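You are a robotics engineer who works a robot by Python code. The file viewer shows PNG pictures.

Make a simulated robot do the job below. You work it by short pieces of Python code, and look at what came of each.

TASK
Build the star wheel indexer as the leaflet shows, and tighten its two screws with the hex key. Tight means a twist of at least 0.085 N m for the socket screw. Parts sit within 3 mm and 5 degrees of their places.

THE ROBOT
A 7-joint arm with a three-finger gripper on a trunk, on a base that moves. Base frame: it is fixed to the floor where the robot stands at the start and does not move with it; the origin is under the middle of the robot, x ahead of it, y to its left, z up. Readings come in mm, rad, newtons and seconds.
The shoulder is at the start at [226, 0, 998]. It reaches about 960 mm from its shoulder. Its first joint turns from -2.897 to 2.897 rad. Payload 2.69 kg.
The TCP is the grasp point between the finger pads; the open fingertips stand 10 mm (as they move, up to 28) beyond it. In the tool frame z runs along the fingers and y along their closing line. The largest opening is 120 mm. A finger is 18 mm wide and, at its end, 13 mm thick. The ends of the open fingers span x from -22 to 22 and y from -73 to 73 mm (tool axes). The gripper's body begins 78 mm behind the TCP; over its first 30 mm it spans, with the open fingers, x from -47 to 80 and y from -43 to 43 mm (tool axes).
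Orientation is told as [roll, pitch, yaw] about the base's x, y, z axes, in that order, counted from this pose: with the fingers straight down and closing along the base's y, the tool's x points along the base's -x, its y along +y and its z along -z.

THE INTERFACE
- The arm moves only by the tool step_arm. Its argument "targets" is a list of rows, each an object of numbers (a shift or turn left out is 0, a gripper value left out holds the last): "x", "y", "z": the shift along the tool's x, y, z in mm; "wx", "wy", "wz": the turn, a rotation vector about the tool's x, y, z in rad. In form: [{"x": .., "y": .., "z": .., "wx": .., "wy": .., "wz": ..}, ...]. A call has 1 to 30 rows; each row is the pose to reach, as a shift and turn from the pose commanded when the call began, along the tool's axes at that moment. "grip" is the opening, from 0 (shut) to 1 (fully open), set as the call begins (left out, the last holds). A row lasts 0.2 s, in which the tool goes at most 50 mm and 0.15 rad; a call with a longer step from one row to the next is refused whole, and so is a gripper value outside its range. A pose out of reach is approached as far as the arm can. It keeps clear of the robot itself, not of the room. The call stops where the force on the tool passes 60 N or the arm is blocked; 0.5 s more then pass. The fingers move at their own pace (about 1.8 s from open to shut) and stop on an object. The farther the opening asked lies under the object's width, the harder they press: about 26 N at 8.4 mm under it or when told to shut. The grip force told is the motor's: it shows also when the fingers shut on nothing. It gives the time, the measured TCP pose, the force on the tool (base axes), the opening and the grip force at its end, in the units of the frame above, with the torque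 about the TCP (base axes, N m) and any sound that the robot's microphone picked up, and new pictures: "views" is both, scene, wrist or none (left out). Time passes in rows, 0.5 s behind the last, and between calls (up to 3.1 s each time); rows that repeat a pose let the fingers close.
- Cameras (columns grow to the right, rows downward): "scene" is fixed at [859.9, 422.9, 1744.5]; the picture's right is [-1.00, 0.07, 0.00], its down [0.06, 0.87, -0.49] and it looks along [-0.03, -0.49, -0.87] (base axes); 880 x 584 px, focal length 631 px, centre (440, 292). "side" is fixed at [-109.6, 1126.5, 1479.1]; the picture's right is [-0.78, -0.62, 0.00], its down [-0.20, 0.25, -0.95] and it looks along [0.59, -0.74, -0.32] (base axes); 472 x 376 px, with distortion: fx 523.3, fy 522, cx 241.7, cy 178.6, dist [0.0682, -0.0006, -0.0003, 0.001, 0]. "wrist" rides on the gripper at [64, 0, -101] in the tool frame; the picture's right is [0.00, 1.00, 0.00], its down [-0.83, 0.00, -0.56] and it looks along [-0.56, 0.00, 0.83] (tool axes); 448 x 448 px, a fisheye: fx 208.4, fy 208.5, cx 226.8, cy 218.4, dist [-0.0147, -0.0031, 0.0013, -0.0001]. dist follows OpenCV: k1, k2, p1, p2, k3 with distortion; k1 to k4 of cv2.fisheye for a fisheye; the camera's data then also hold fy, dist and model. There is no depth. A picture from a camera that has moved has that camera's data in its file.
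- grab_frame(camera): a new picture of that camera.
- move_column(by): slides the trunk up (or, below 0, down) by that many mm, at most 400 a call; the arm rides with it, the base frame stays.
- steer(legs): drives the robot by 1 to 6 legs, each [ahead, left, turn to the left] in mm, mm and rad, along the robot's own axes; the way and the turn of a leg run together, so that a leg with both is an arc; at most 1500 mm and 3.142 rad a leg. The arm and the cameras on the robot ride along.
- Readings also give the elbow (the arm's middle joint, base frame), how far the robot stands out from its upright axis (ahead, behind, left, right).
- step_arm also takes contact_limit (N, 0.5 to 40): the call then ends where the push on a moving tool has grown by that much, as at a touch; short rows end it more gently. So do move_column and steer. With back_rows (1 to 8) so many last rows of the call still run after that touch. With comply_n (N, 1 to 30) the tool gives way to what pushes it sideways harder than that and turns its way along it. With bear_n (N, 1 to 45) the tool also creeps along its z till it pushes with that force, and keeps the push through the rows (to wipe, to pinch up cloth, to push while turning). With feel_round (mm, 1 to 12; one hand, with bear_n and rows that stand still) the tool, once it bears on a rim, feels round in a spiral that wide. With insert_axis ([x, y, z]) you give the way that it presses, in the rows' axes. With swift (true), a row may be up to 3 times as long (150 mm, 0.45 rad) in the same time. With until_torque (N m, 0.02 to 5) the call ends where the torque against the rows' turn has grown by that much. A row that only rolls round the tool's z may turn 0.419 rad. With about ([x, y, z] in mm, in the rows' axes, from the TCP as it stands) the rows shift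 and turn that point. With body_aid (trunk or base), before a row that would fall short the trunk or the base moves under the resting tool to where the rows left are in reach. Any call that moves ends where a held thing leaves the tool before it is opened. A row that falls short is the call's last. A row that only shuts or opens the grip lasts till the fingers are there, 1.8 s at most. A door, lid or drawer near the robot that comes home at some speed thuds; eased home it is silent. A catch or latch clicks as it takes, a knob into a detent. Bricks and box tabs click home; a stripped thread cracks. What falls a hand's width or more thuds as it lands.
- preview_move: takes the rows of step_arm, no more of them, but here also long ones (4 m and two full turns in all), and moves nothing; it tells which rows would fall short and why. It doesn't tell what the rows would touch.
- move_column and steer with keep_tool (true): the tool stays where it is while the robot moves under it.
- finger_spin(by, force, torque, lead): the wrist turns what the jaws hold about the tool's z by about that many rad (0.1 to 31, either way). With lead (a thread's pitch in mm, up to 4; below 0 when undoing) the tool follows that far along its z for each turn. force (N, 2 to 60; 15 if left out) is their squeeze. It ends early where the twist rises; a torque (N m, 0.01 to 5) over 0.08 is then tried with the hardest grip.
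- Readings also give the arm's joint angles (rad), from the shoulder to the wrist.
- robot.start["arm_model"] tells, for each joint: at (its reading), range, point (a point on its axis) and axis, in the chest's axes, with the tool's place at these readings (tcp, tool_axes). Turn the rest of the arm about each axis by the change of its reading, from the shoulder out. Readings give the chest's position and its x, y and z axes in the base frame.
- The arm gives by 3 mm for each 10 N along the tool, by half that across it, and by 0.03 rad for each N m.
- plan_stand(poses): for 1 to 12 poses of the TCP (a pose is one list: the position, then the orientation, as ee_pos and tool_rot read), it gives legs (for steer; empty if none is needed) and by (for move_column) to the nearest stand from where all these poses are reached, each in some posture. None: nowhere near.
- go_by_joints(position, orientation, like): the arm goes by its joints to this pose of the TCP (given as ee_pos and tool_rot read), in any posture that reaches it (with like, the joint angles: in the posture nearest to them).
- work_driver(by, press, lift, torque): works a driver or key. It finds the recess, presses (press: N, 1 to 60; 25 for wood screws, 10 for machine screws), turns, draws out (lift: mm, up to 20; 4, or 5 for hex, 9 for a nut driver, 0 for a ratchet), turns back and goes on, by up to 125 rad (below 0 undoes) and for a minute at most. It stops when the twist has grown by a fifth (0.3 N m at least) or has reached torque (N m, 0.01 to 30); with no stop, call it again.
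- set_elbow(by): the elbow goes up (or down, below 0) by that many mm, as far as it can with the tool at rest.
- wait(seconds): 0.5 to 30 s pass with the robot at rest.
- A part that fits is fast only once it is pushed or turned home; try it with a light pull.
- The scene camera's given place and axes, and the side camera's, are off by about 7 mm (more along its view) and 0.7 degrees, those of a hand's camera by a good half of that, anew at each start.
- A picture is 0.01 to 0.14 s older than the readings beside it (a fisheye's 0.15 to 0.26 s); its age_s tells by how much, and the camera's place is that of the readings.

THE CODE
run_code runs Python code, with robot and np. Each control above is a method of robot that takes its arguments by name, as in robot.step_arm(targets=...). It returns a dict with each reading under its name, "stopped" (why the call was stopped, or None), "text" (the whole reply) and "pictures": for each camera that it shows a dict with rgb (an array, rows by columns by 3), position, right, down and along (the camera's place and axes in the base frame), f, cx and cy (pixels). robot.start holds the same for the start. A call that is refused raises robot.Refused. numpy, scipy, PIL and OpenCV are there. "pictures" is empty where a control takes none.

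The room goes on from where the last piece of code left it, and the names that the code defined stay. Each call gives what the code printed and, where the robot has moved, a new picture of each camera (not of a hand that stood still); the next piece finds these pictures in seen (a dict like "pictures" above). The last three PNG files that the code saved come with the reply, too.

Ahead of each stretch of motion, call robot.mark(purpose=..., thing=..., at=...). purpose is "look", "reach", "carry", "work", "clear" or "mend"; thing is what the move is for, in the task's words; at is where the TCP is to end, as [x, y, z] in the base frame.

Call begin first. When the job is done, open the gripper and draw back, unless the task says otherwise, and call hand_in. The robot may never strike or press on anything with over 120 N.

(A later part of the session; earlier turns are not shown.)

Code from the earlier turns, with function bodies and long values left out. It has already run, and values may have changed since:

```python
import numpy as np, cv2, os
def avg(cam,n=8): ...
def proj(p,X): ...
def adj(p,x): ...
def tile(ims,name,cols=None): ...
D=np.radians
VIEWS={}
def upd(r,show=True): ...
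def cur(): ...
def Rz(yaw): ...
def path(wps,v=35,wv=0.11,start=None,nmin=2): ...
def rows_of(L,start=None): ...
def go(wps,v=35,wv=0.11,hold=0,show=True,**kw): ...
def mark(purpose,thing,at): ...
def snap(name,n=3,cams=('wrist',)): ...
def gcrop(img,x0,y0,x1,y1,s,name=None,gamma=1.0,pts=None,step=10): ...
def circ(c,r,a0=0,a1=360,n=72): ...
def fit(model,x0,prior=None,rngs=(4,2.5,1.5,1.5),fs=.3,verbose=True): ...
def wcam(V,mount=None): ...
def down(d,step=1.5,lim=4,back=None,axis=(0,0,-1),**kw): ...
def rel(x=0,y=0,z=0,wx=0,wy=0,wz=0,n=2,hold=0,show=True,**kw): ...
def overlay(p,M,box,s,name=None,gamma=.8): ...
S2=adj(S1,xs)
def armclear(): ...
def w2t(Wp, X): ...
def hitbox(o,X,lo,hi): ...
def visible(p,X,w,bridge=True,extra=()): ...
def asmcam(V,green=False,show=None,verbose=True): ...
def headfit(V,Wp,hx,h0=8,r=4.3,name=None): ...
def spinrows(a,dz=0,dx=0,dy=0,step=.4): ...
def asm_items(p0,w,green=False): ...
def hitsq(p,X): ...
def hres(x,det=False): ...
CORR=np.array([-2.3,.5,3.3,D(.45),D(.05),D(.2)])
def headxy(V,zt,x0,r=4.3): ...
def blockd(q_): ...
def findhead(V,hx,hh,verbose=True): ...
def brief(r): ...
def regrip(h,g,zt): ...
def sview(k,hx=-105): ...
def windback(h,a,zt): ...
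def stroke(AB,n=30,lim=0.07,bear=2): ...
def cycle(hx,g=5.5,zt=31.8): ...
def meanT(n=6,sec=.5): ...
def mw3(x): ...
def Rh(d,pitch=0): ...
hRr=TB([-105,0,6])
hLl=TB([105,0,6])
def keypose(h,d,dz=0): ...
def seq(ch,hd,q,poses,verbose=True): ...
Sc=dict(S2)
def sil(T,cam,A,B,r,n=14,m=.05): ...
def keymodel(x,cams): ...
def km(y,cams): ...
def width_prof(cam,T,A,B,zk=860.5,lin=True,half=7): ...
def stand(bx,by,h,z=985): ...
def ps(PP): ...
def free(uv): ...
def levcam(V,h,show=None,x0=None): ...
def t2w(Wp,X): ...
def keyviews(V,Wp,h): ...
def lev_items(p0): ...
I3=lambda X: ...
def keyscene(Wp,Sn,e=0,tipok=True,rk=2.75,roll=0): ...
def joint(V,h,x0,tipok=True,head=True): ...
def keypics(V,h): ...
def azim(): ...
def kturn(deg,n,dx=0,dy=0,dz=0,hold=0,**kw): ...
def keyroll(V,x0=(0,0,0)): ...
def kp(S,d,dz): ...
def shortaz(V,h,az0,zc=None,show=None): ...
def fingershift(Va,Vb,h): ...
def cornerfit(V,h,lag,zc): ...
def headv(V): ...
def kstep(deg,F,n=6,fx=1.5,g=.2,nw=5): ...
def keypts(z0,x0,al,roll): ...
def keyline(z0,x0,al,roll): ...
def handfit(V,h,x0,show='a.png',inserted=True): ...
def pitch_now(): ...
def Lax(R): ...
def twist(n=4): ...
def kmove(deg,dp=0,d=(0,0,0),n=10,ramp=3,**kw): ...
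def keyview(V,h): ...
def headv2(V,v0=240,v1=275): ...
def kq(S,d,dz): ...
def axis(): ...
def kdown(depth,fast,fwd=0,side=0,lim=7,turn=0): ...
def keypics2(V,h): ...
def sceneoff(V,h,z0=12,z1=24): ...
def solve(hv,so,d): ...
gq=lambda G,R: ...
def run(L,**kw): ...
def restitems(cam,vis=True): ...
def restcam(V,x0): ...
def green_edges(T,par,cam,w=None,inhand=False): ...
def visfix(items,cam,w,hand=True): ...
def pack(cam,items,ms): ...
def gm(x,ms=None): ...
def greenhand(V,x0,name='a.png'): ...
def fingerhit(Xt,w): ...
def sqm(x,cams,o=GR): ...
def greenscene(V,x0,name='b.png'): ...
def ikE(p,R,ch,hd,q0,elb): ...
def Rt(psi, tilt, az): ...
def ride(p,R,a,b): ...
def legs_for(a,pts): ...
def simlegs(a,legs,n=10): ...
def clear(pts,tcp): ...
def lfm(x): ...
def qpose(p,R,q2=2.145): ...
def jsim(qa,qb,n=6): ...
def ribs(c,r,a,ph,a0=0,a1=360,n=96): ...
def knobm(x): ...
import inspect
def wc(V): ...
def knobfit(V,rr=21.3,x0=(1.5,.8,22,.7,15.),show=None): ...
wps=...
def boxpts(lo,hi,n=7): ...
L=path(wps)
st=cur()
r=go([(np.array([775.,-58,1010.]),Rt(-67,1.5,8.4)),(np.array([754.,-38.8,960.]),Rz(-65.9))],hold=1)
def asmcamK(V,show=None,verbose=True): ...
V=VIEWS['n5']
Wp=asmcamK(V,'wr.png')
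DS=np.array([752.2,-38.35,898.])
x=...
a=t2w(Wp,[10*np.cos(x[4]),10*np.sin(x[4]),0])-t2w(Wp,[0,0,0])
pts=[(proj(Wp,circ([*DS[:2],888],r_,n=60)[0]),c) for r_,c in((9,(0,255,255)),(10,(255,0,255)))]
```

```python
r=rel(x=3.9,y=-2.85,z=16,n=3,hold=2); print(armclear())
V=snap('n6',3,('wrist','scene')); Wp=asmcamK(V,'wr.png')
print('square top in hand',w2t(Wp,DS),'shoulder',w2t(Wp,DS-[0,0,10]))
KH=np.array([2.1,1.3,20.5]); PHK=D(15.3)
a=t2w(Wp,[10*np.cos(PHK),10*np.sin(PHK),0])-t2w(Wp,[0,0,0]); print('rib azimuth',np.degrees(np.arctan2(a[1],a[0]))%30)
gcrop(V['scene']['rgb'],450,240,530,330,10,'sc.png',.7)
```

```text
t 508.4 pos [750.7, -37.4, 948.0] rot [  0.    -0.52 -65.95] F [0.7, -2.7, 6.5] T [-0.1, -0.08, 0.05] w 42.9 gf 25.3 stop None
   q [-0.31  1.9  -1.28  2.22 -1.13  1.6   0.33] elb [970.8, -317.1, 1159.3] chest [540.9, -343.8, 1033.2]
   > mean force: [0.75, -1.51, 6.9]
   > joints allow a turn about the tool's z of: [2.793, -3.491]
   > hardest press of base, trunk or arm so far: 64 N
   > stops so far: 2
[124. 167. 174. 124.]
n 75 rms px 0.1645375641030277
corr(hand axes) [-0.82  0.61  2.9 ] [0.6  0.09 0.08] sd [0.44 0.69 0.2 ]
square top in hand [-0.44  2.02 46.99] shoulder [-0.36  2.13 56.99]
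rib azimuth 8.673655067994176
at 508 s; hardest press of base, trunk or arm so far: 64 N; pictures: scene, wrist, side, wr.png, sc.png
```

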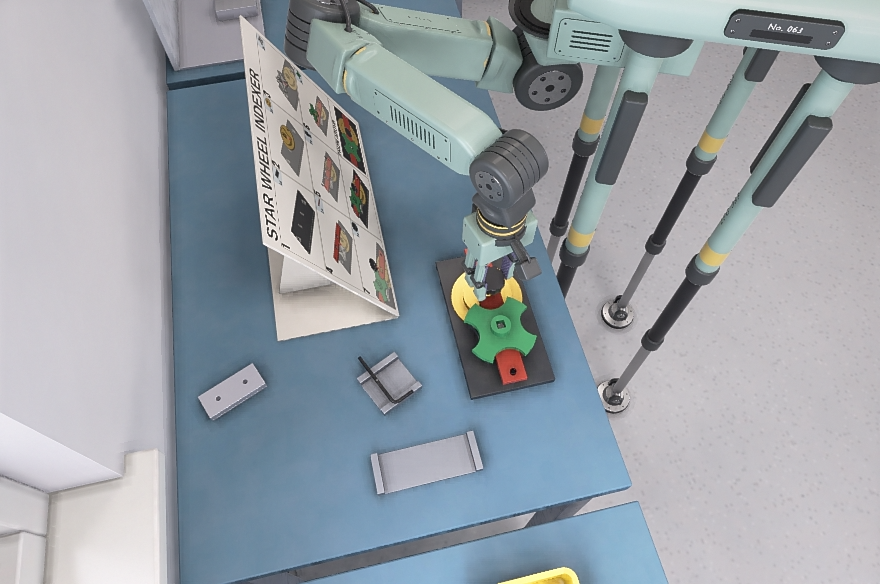

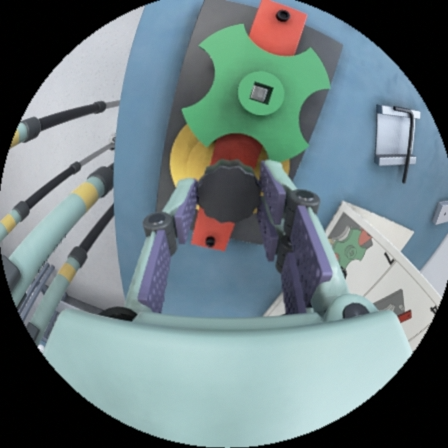

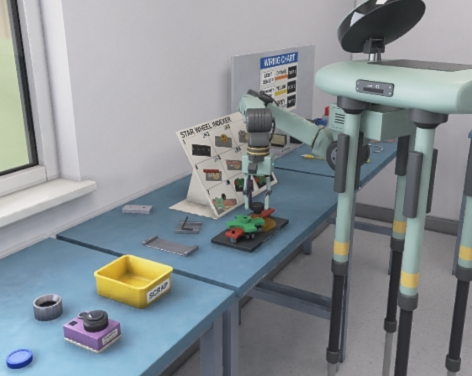

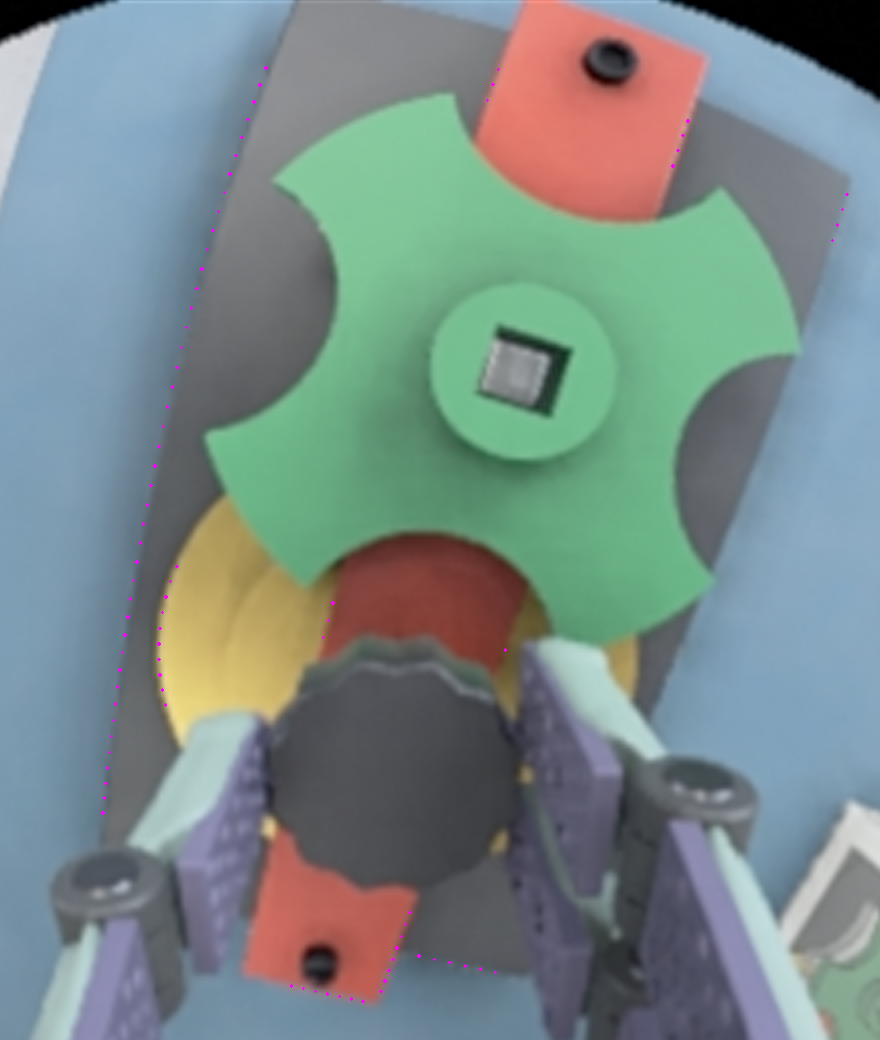

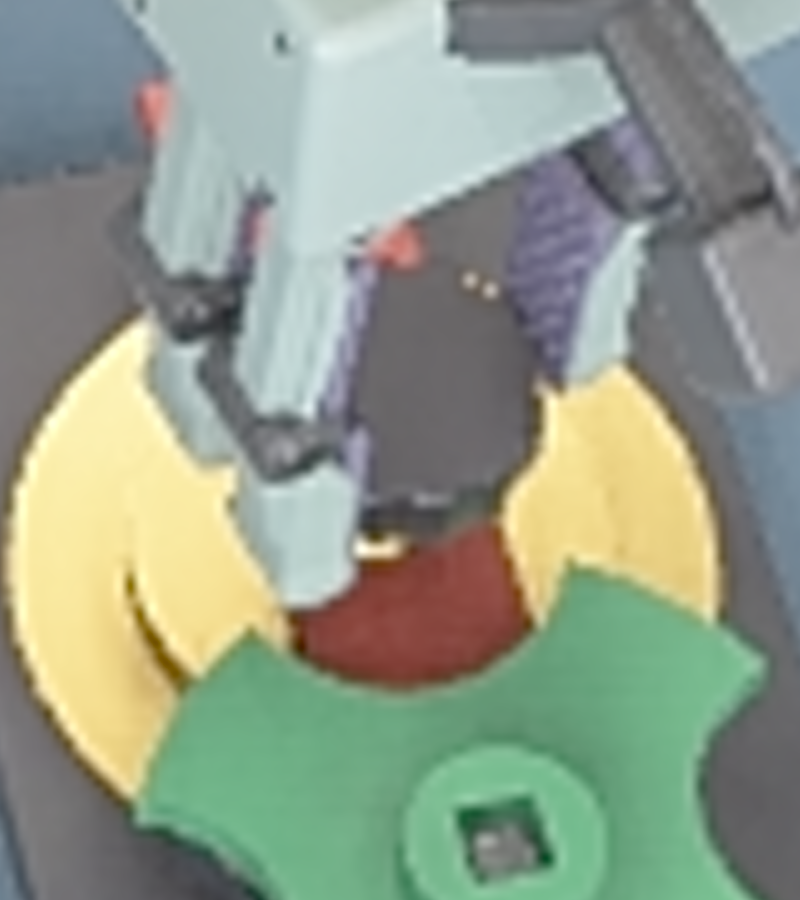

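```python
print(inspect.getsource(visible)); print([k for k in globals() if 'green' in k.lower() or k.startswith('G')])
V=snap('n7',4,('wrist','scene'))
def asm2(p0,w):
    it=[]
    gc=np.array([741.35,31.1])
    for XX,o in asm_items(p0,w,False):
        X=XX[0]; uv=proj(p0,X); ok=np.hypot(uv[:,0]-229,uv[:,1]-191)>35.5
        # hidden by the green wheel: test the picture for green near the point
        img=np.asarray(p0['rgb'],float); g=((img[...,1]-img[...,0]>28)&(img[...,1]-img[...,2]>18)).astype(np.uint8); g=cv2.dilate(g,np.ones((7,7),np.uint8))
        iu=np.clip(uv.round().astype(int),0,447); ok&=g[iu[:,1],iu[:,0]]==0
        if ok.sum()>1: it.append(((XX[0][ok],XX[1][ok]),o))
    return it
def asmcamK(V,show=None,verbose=True):
    Ww=wcam(V); R=V['R']; x=np.r_[R@CORR[:3],R@CORR[3:]]; x0=x.copy()
    for rngs in((4,2.5),(2,1.5,1.2)):
        it=asm2(adj(Ww,x),V['width'])
        m=lambda x:[(adj(Ww,x),XX,o) for XX,o in it]
        x=fit(m,x,prior=lambda x:np.r_[(x[:3]-x0[:3])/2.5,(x[3:]-x0[3:])/.005],rngs=rngs,verbose=verbose and len(rngs)>2)
    if verbose: print('corr(hand axes)',R.T@x[:3],np.degrees(R.T@x[3:]),'sd',fit.sd[:3])
    Wp=adj(Ww,x)
    if show:
        pts=[(proj(Wp,XX[0]),(255,0,255)) for XX,o in it]+[(proj(Wp,circ(h,5,n=16)[0]),(0,255,255)) for h in(hLl,hRr)]
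        gcrop(V['wrist']['rgb'],130,0,350,260,4,show,.8,pts)
    return Wp
for nm in('n5','n6','n7'):
    Wp=asmcamK(VIEWS[nm],'wr.png'); print(nm,'square top in hand',w2t(Wp,DS),'shoulder',w2t(Wp,DS-[0,0,10]))
print(knobfit(V,21.3,show='kn.png'))
```

```text
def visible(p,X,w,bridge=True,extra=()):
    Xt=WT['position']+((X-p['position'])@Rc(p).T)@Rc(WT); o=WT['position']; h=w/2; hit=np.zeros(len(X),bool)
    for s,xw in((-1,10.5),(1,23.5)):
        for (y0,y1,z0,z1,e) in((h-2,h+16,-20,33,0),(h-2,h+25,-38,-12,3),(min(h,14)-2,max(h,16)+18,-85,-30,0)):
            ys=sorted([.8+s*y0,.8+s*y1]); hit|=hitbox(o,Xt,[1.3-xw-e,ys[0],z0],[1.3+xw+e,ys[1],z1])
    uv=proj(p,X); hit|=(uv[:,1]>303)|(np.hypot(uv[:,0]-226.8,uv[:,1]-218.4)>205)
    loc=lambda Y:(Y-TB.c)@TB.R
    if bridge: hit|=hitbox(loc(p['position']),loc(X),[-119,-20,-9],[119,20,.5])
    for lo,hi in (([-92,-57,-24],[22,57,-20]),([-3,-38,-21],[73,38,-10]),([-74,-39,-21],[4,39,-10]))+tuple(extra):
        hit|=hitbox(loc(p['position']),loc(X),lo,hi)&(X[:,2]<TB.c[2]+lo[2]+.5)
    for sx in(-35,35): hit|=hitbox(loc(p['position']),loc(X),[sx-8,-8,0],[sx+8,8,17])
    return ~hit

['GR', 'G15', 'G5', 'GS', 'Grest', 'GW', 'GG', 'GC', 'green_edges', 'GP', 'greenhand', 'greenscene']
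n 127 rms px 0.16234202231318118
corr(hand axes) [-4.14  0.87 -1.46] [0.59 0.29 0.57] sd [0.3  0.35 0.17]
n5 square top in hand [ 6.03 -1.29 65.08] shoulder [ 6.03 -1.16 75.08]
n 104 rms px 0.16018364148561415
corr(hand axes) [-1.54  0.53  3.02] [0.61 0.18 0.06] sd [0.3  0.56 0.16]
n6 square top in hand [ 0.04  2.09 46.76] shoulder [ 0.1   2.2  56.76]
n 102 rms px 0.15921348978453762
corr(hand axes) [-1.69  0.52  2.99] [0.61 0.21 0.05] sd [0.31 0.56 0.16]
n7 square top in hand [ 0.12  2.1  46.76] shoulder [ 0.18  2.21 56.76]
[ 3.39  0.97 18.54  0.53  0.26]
at 508 s; hardest press of base, trunk or arm so far: 64 N; pictures: wr.png, kn.png
```

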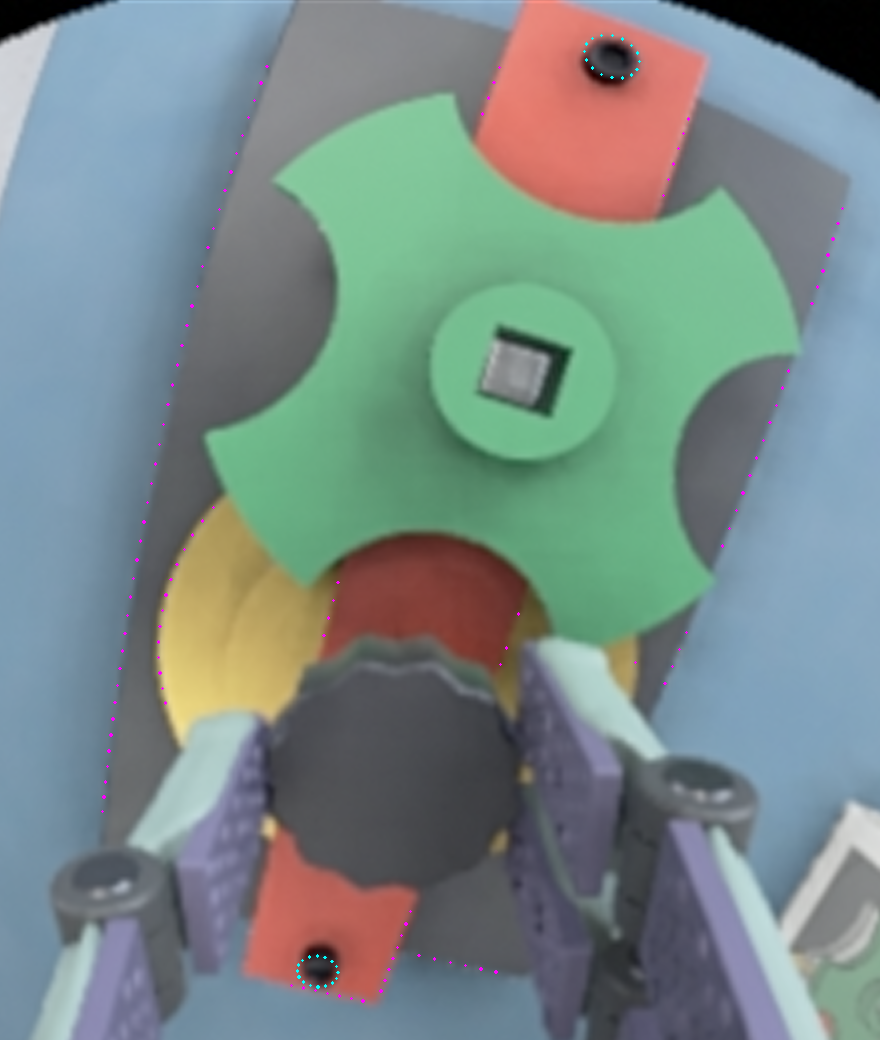

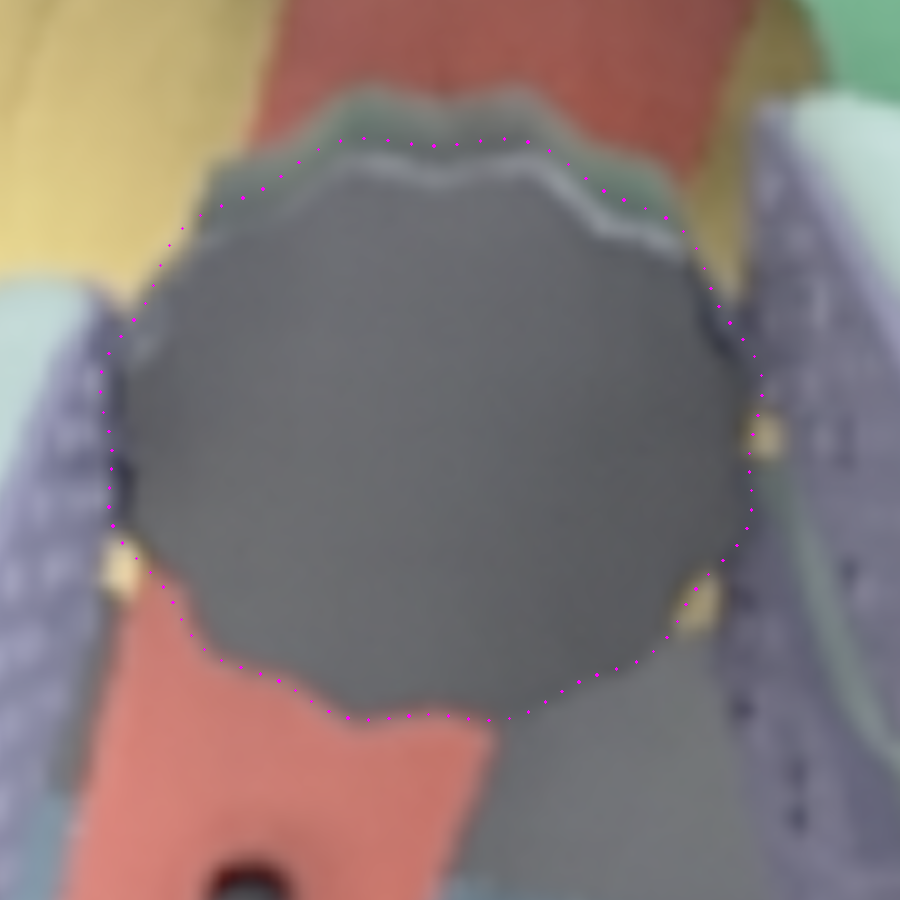

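```python
r=brief(robot.step_arm(targets=[dict(z=-3.5,x=-.4),dict(z=-3.8,x=-2.,y=.5,wy=0.)]))
r=down(8,step=1.0,lim=3); print(armclear())
V=snap('n8',3,('wrist','scene')); Wp=asmcamK(V,'wr.png'); print('square(898) in hand',w2t(Wp,DS))
```

```text
t 509.1 pos [751.2, -38.7, 949.3] yaw -65.9 F [0.0, 0.0, -0.1] T [0.01, 0.01, 0.03] w 42.9 gf 25.5 q7 0.328 blk 106.0 | ["joints allow a turn about the tool's z of: [2.793, -3.491]"]
t 510.1 pos [752.0, -38.1, 947.6] rot [ -0.17  -0.34 -65.89] F [-0.7, -0.5, -0.3] T [-0.03, -0.02, 0.0] w 42.9 gf 25.4 stop stopped in row 3: the force on the tool changed by as much as was asked; the commanded pose now lies on the row's line, as far along as the tool got
   q [-0.3   1.9  -1.27  2.22 -1.13  1.6   0.33] elb [971.9, -319.7, 1158.5] chest [541.0, -343.6, 1033.1]
   > joints allow a turn about the tool's z of: [2.793, -3.491]
   > hardest press of base, trunk or arm so far: 64 N
   > stops so far: 2
   > stopped in row 3: the force on the tool changed by as much as was asked; the commanded pose now lies on the row's line, as far along as the tool got
[123. 166. 172. 123.]
n 102 rms px 0.16156932106873312
corr(hand axes) [-1.12  0.34  2.69] [0.63 0.09 0.13] sd [0.31 0.53 0.16]
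square(898) in hand [ 0.88  1.66 46.8 ]
at 510 s; hardest press of base, trunk or arm so far: 64 N; pictures: scene, wrist, side, wr.png
```

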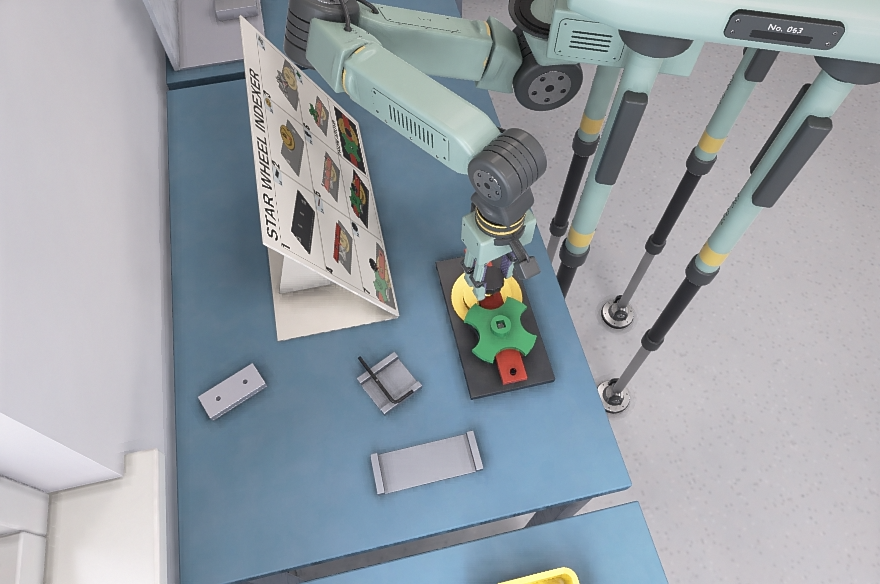

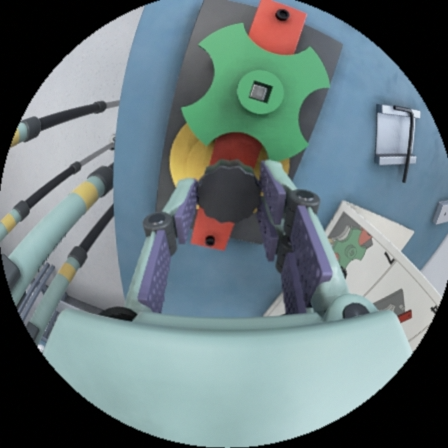

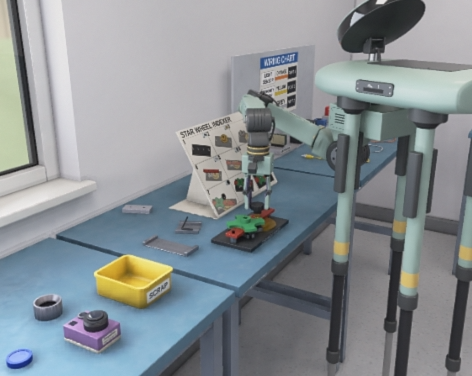

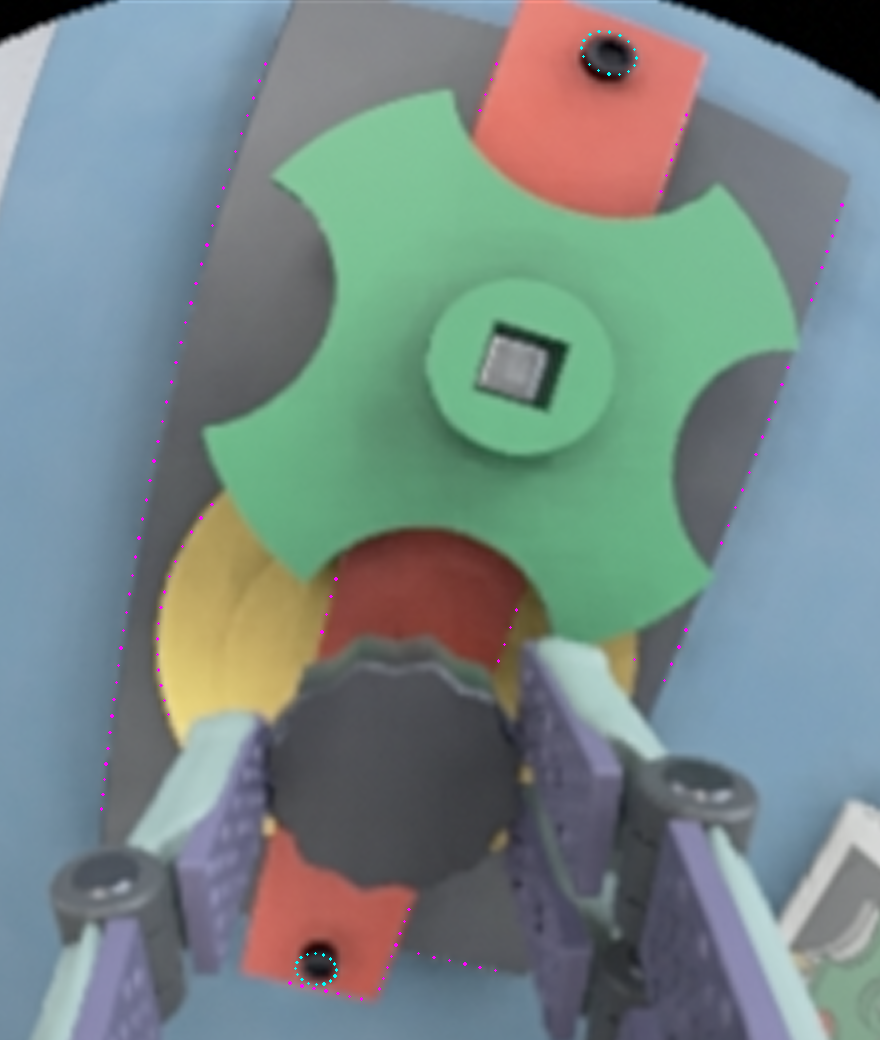

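```python
mark('work','black knob',[752.5,-38.8,935])
T=[dict(x=-1.3,y=.1)]+[dict(x=-1.3,y=.1,wz=float(D(3*i))) for i in range(1,12)]
r=upd(robot.step_arm(targets=T+[T[-1]]*2,bear_n=3)); print(armclear())
V=snap('n9',3,('wrist','scene')); Wp=asmcamK(V,'wr.png'); print('square(898) in hand',w2t(Wp,DS))
tile([gcrop(VIEWS[n]['scene']['rgb'],445,250,535,340,7,None,.9) for n in('n8','n9')],'sc.png')
```

```text
t 513.1 pos [752.9, -39.3, 947.7] rot [  0.    -0.23 -99.24] F [-0.8, 1.2, 1.2] T [0.06, 0.02, 0.0] w 42.9 gf 25.4 stop None
   q [-0.27  2.   -1.32  2.23 -1.07  1.5   0.85] elb [957.5, -336.6, 1190.8] chest [541.0, -343.6, 1033.1]
   > mean force: [-0.28, 0.64, 1.93]
   > joints allow a turn about the tool's z of: [2.094, -4.014]
   > hardest press of base, trunk or arm so far: 64 N
   > stops so far: 2
[153. 187. 172. 153.]
n 121 rms px 0.1877058274988163
corr(hand axes) [-2.04 -0.41  3.84] [ 0.65  0.08 -0.08] sd [0.3  0.49 0.12]
square(898) in hand [ 2.86  1.14 45.76]
at 513 s; hardest press of base, trunk or arm so far: 64 N; pictures: scene, wrist, side, wr.png, sc.png
```

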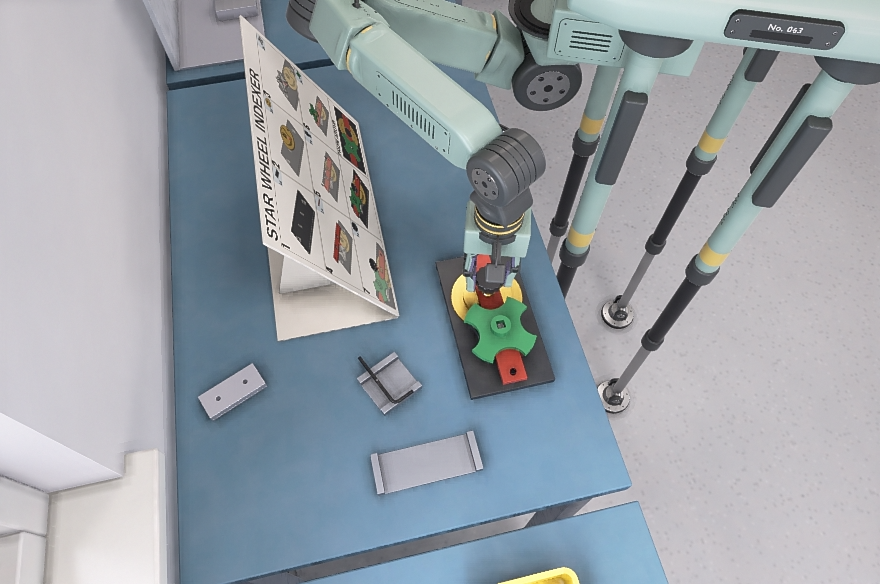

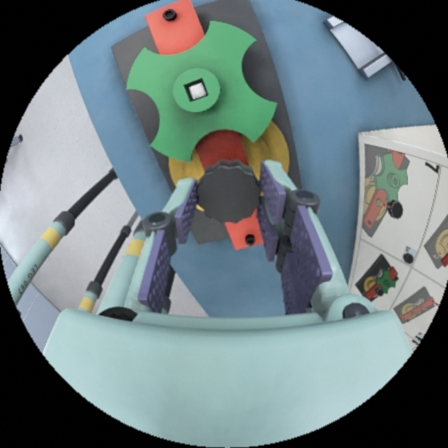

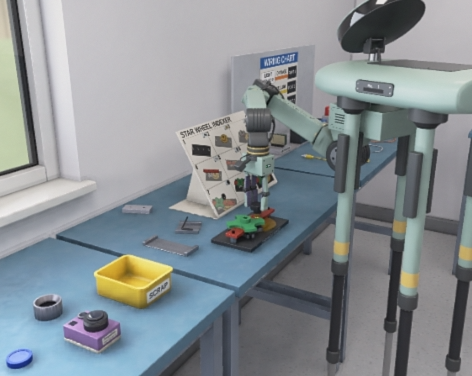

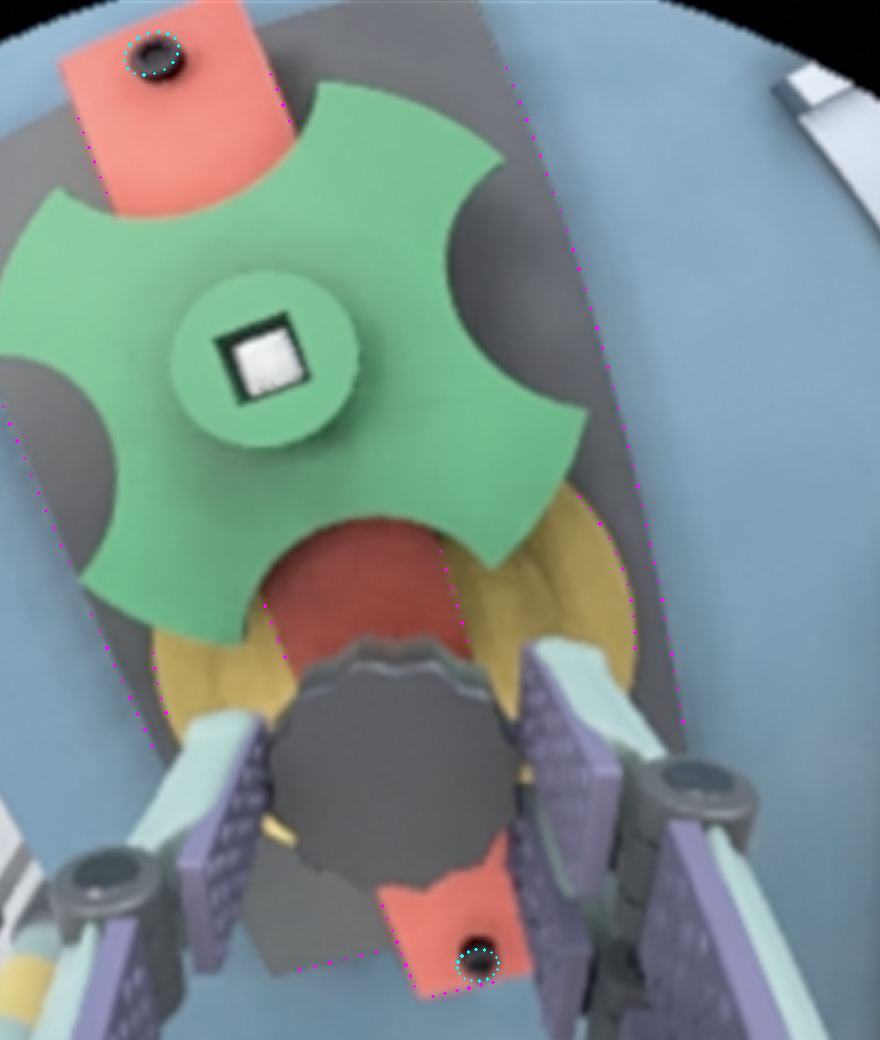

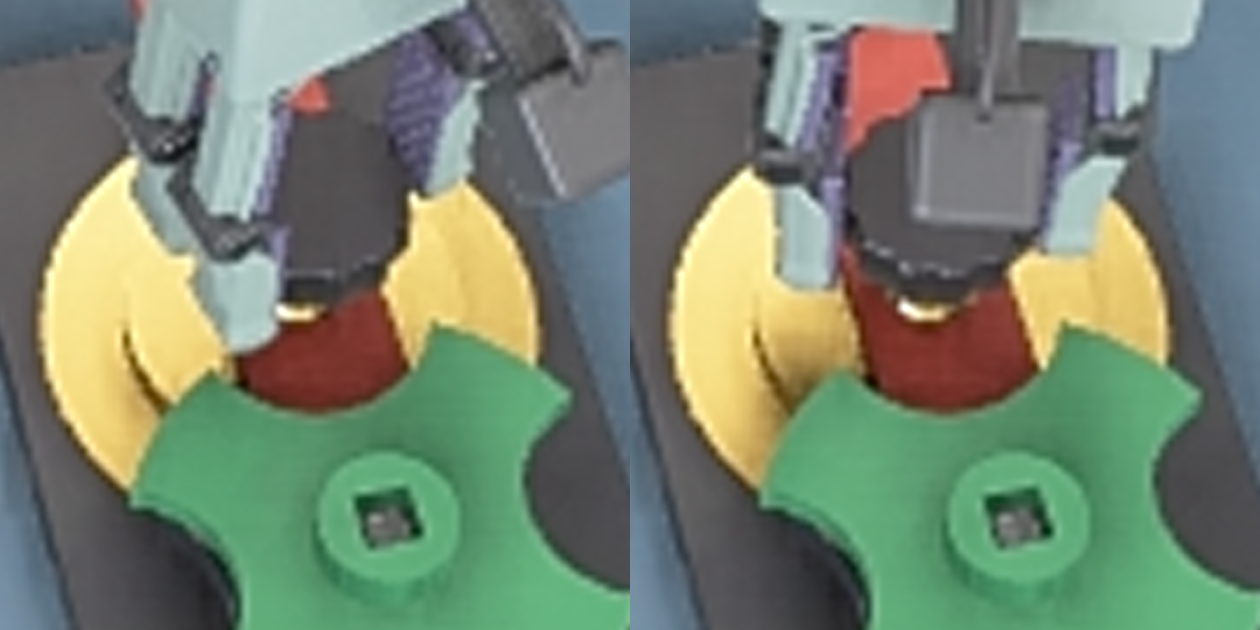

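```python
Sx=dict(S2); Sx['rgb']=V['scene']['rgb']
cols=[(255,0,255),(0,255,255),(255,255,255)]
def pinpts(cam): 
    return [(proj(cam,np.r_[circ([752.3+49.5*np.cos(D(a)),-38.4+49.5*np.sin(D(a)),875],4,n=12)[0]]),c) for a,c in zip((278.7,262,245.5),cols)]
gcrop(V['wrist']['rgb'],160,130,300,270,7,'wr.png',.8,pinpts(Wp))
gcrop(Sx['rgb'],445,240,535,330,10,'sc.png',.9,pinpts(Sx))
sd=avg('side',4); sd0=VIEWS['k_now']['side']
tile([gcrop(s['rgb'],225,195,295,245,10,None,.8) for s in(sd0,sd)],'sd.png',1)
```

```text
at 513 s; hardest press of base, trunk or arm so far: 64 N; pictures: wr.png, sc.png, sd.png
```

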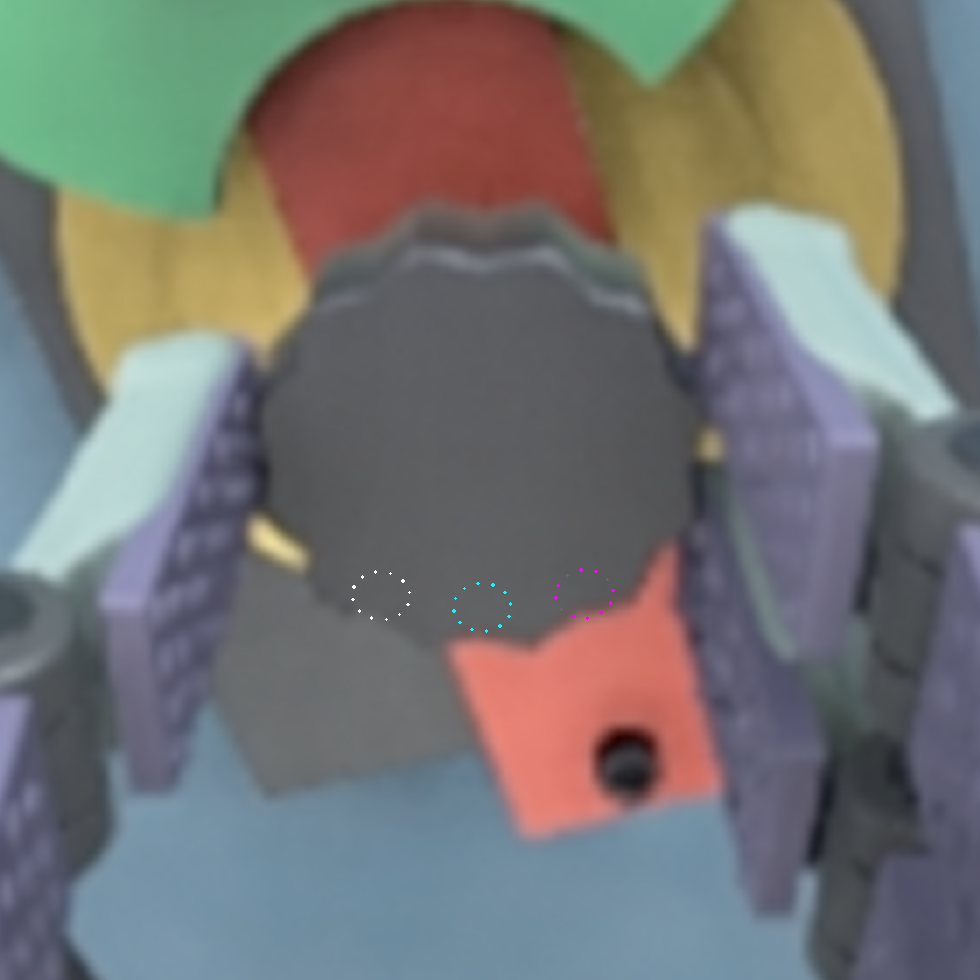

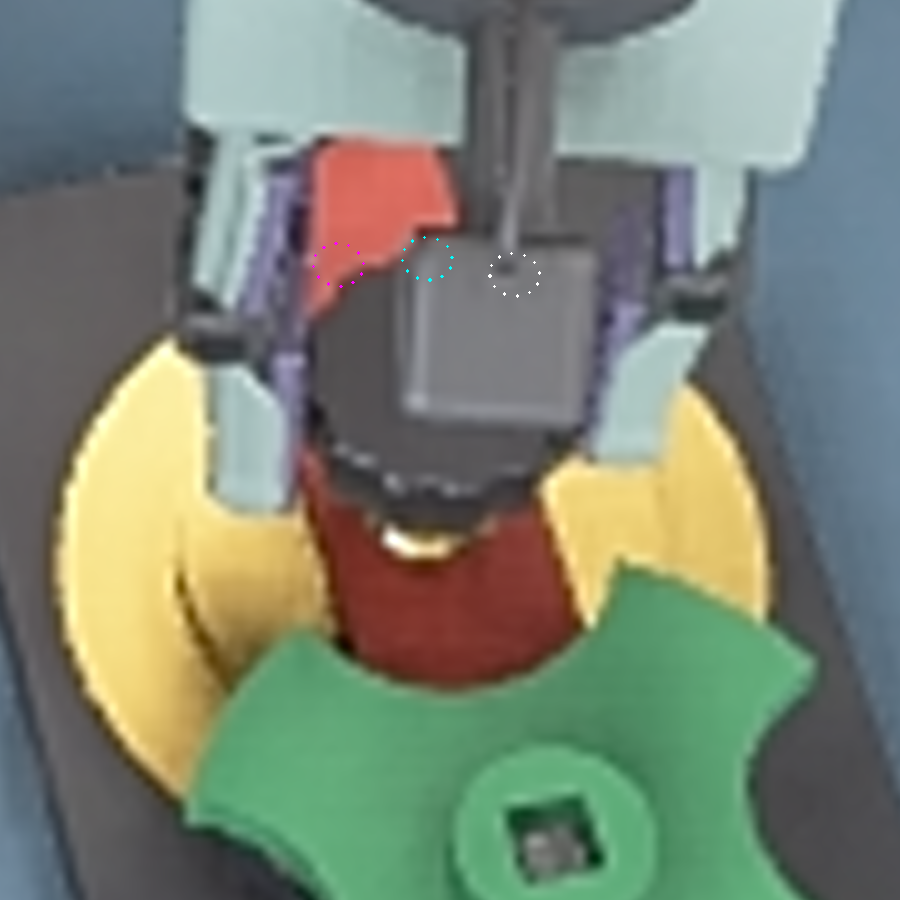

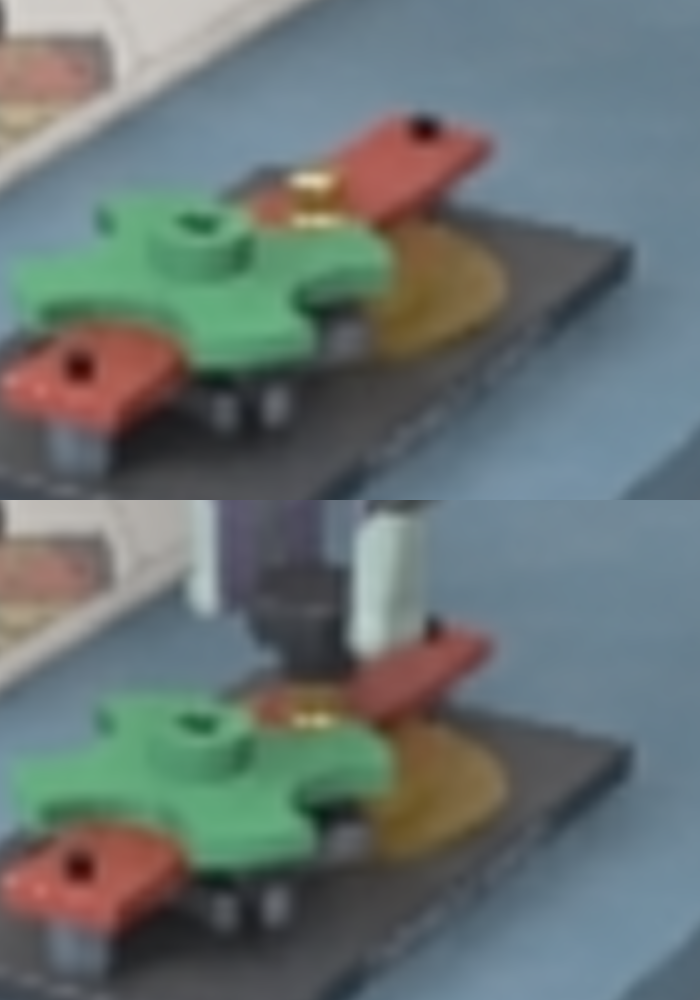

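```python
T=[dict(x=.5,y=-.2,wz=float(D(3*i))) for i in range(1,11)]
r=upd(robot.step_arm(targets=T+[T[-1]]*3,bear_n=3)); print(armclear())
V=snap('n10',3,('wrist','scene','side')); Wp=asmcamK(V,'wr.png'); print('square(898) in hand',w2t(Wp,DS))
tile([gcrop(VIEWS[n]['scene']['rgb'],445,250,535,340,7,None,.9) for n in('n9','n10')],'sc.png')
tile([gcrop(s['rgb'],225,195,295,245,10,None,.8) for s in(sd,V['side'])],'sd.png',1)
```

```text
t 516.0 pos [751.9, -39.3, 941.8] rot [  -0.17    0.   -129.03] F [0.0, 0.2, 2.3] T [0.0, 0.0, 0.05] w 42.9 gf 25.1 stop None
   q [-0.24  2.11 -1.37  2.23 -1.02  1.39  1.33] elb [943.7, -342.8, 1222.3] chest [541.0, -343.6, 1033.1]
   > mean force: [0.17, 0.6, 1.76]
   > joints allow a turn about the tool's z of: [1.571, -4.538]
   > hardest press of base, trunk or arm so far: 64 N
   > stops so far: 2
[185. 208. 170. 185.]
n 114 rms px 0.15258089706959255
corr(hand axes) [-0.96  0.51  3.68] [ 0.69 -0.22  0.26] sd [0.35 0.43 0.17]
square(898) in hand [ 2.44  1.25 40.36]
at 516 s; hardest press of base, trunk or arm so far: 64 N; pictures: scene, wrist, side, wr.png, sc.png, sd.png
```

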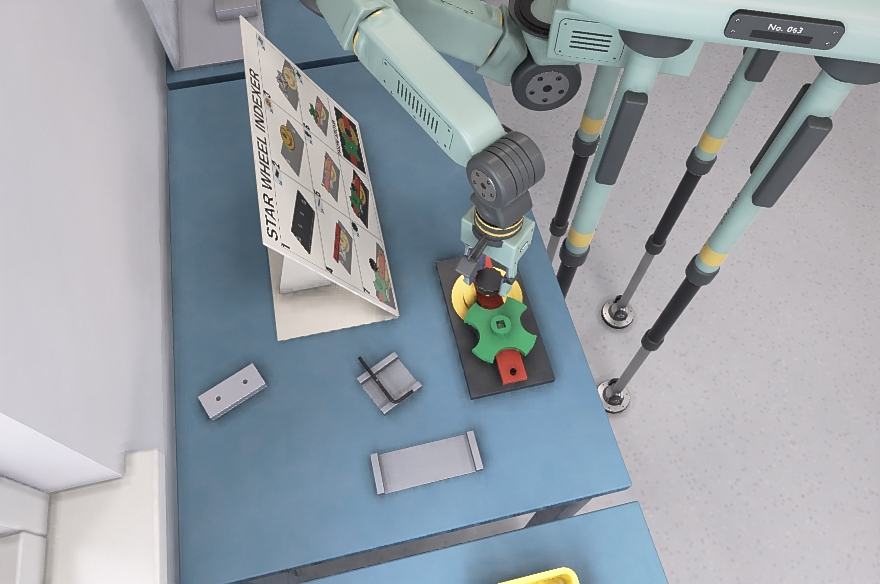

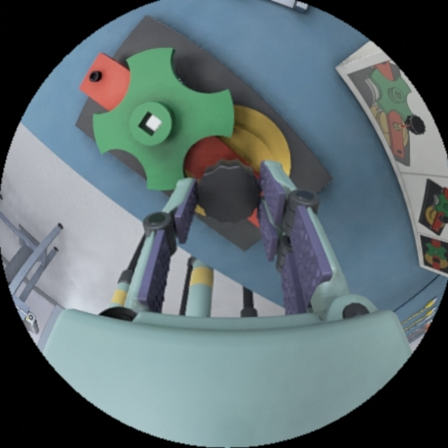

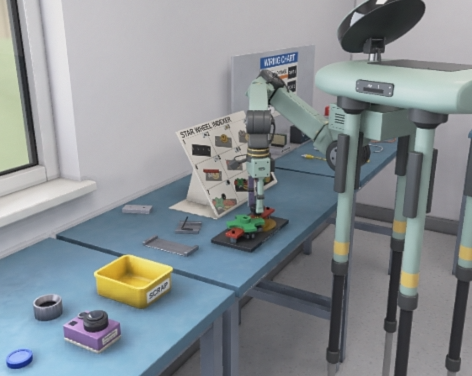

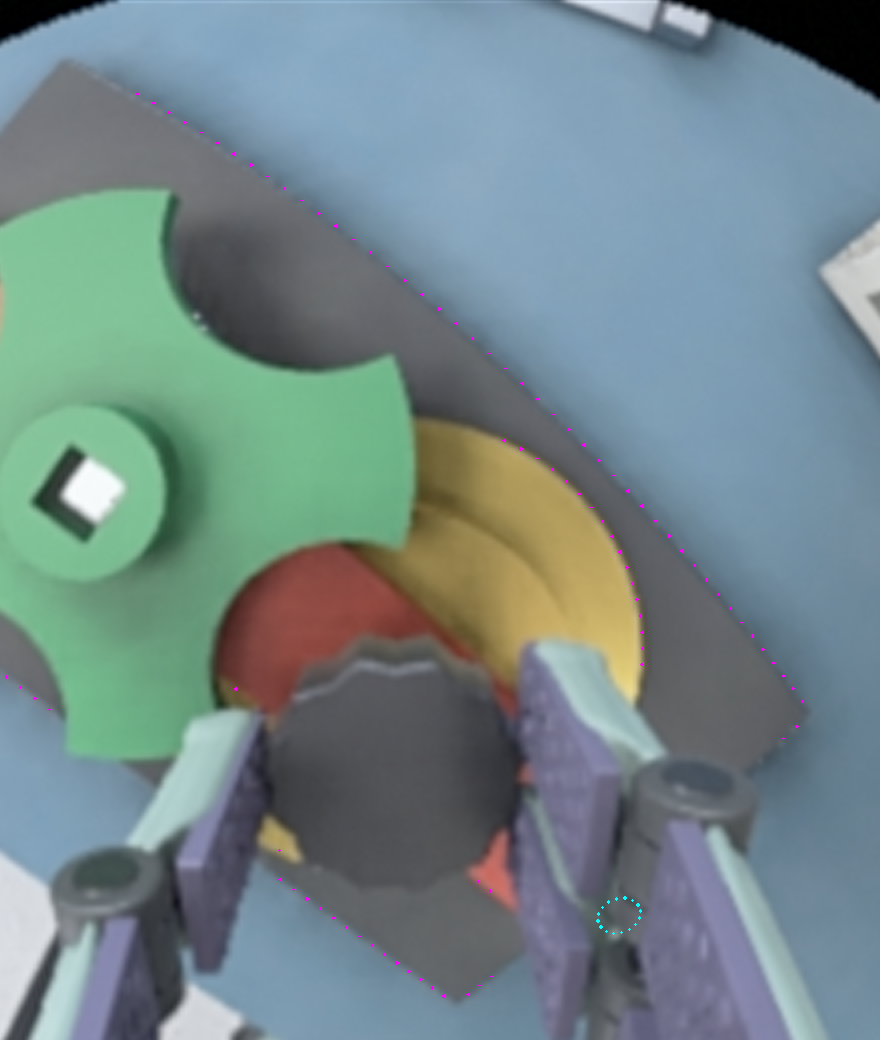

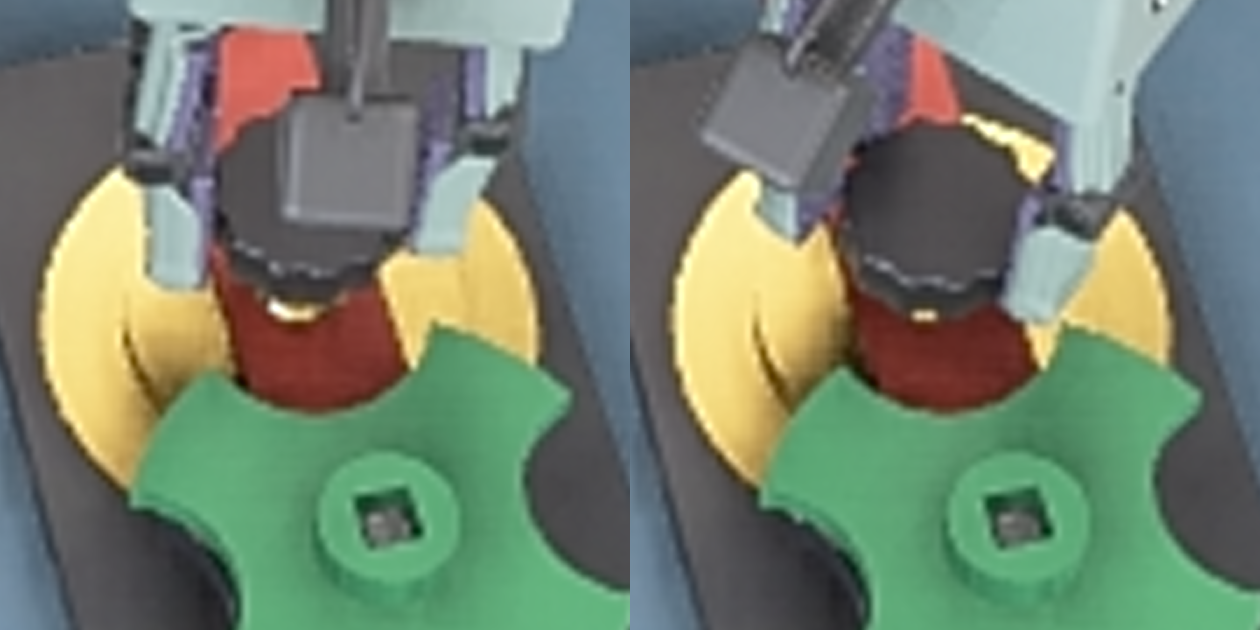

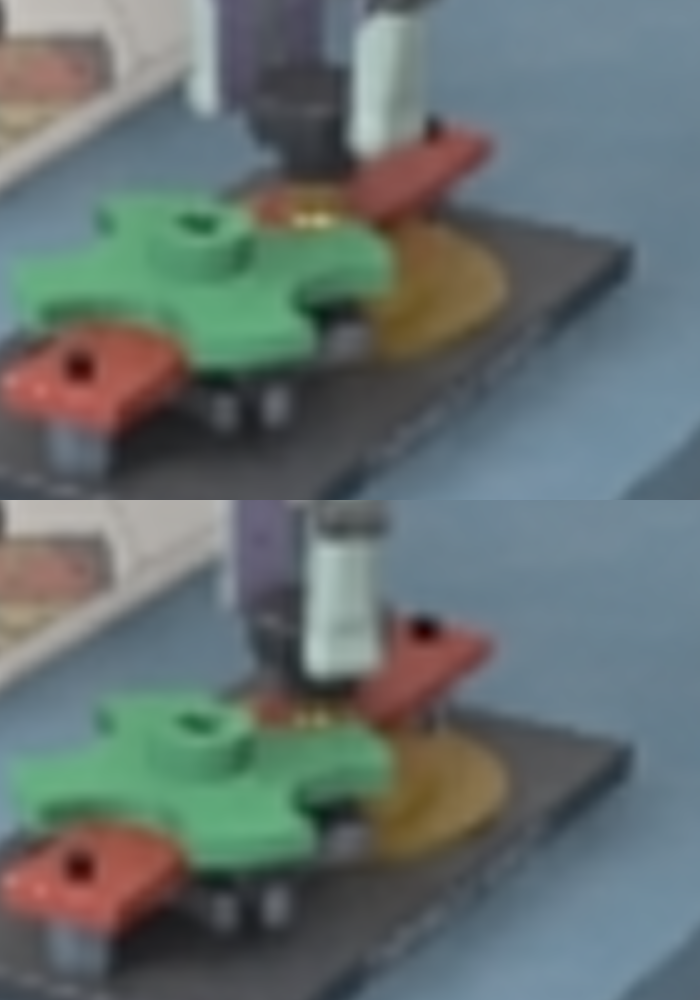

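```python
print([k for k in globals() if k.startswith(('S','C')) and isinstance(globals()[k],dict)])
sdn=avg('side',12); 
print(type(Sc), Sc.keys() if isinstance(Sc,dict) else '')
print({k:(np.round(Sc[k],3) if k!='rgb' else Sc[k].shape) for k in('position','rgb','f')})
tile([gcrop(s['rgb'],252,203,287,232,24,None,.7) for s in(VIEWS['k_now']['side'],sdn)],'sd.png',1)
for a in(278.7,270,260,250,240): print(a,proj(Sc,[[752.3+49.5*np.cos(D(a)),-38.4+49.5*np.sin(D(a)),z] for z in(865,875)]).round(1).tolist())
print(proj(Sc,[hLl,hRr]))
```

```text
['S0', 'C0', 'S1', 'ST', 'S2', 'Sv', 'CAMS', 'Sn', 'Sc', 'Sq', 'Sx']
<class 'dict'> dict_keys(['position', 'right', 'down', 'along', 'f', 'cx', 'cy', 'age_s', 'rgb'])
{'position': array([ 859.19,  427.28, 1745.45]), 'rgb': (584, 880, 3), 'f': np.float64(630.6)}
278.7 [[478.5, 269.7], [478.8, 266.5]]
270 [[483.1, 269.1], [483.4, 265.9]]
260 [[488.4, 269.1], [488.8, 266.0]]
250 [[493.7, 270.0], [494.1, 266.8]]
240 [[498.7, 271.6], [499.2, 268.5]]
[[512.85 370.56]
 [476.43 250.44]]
at 516 s; hardest press of base, trunk or arm so far: 64 N; pictures: sd.png
```

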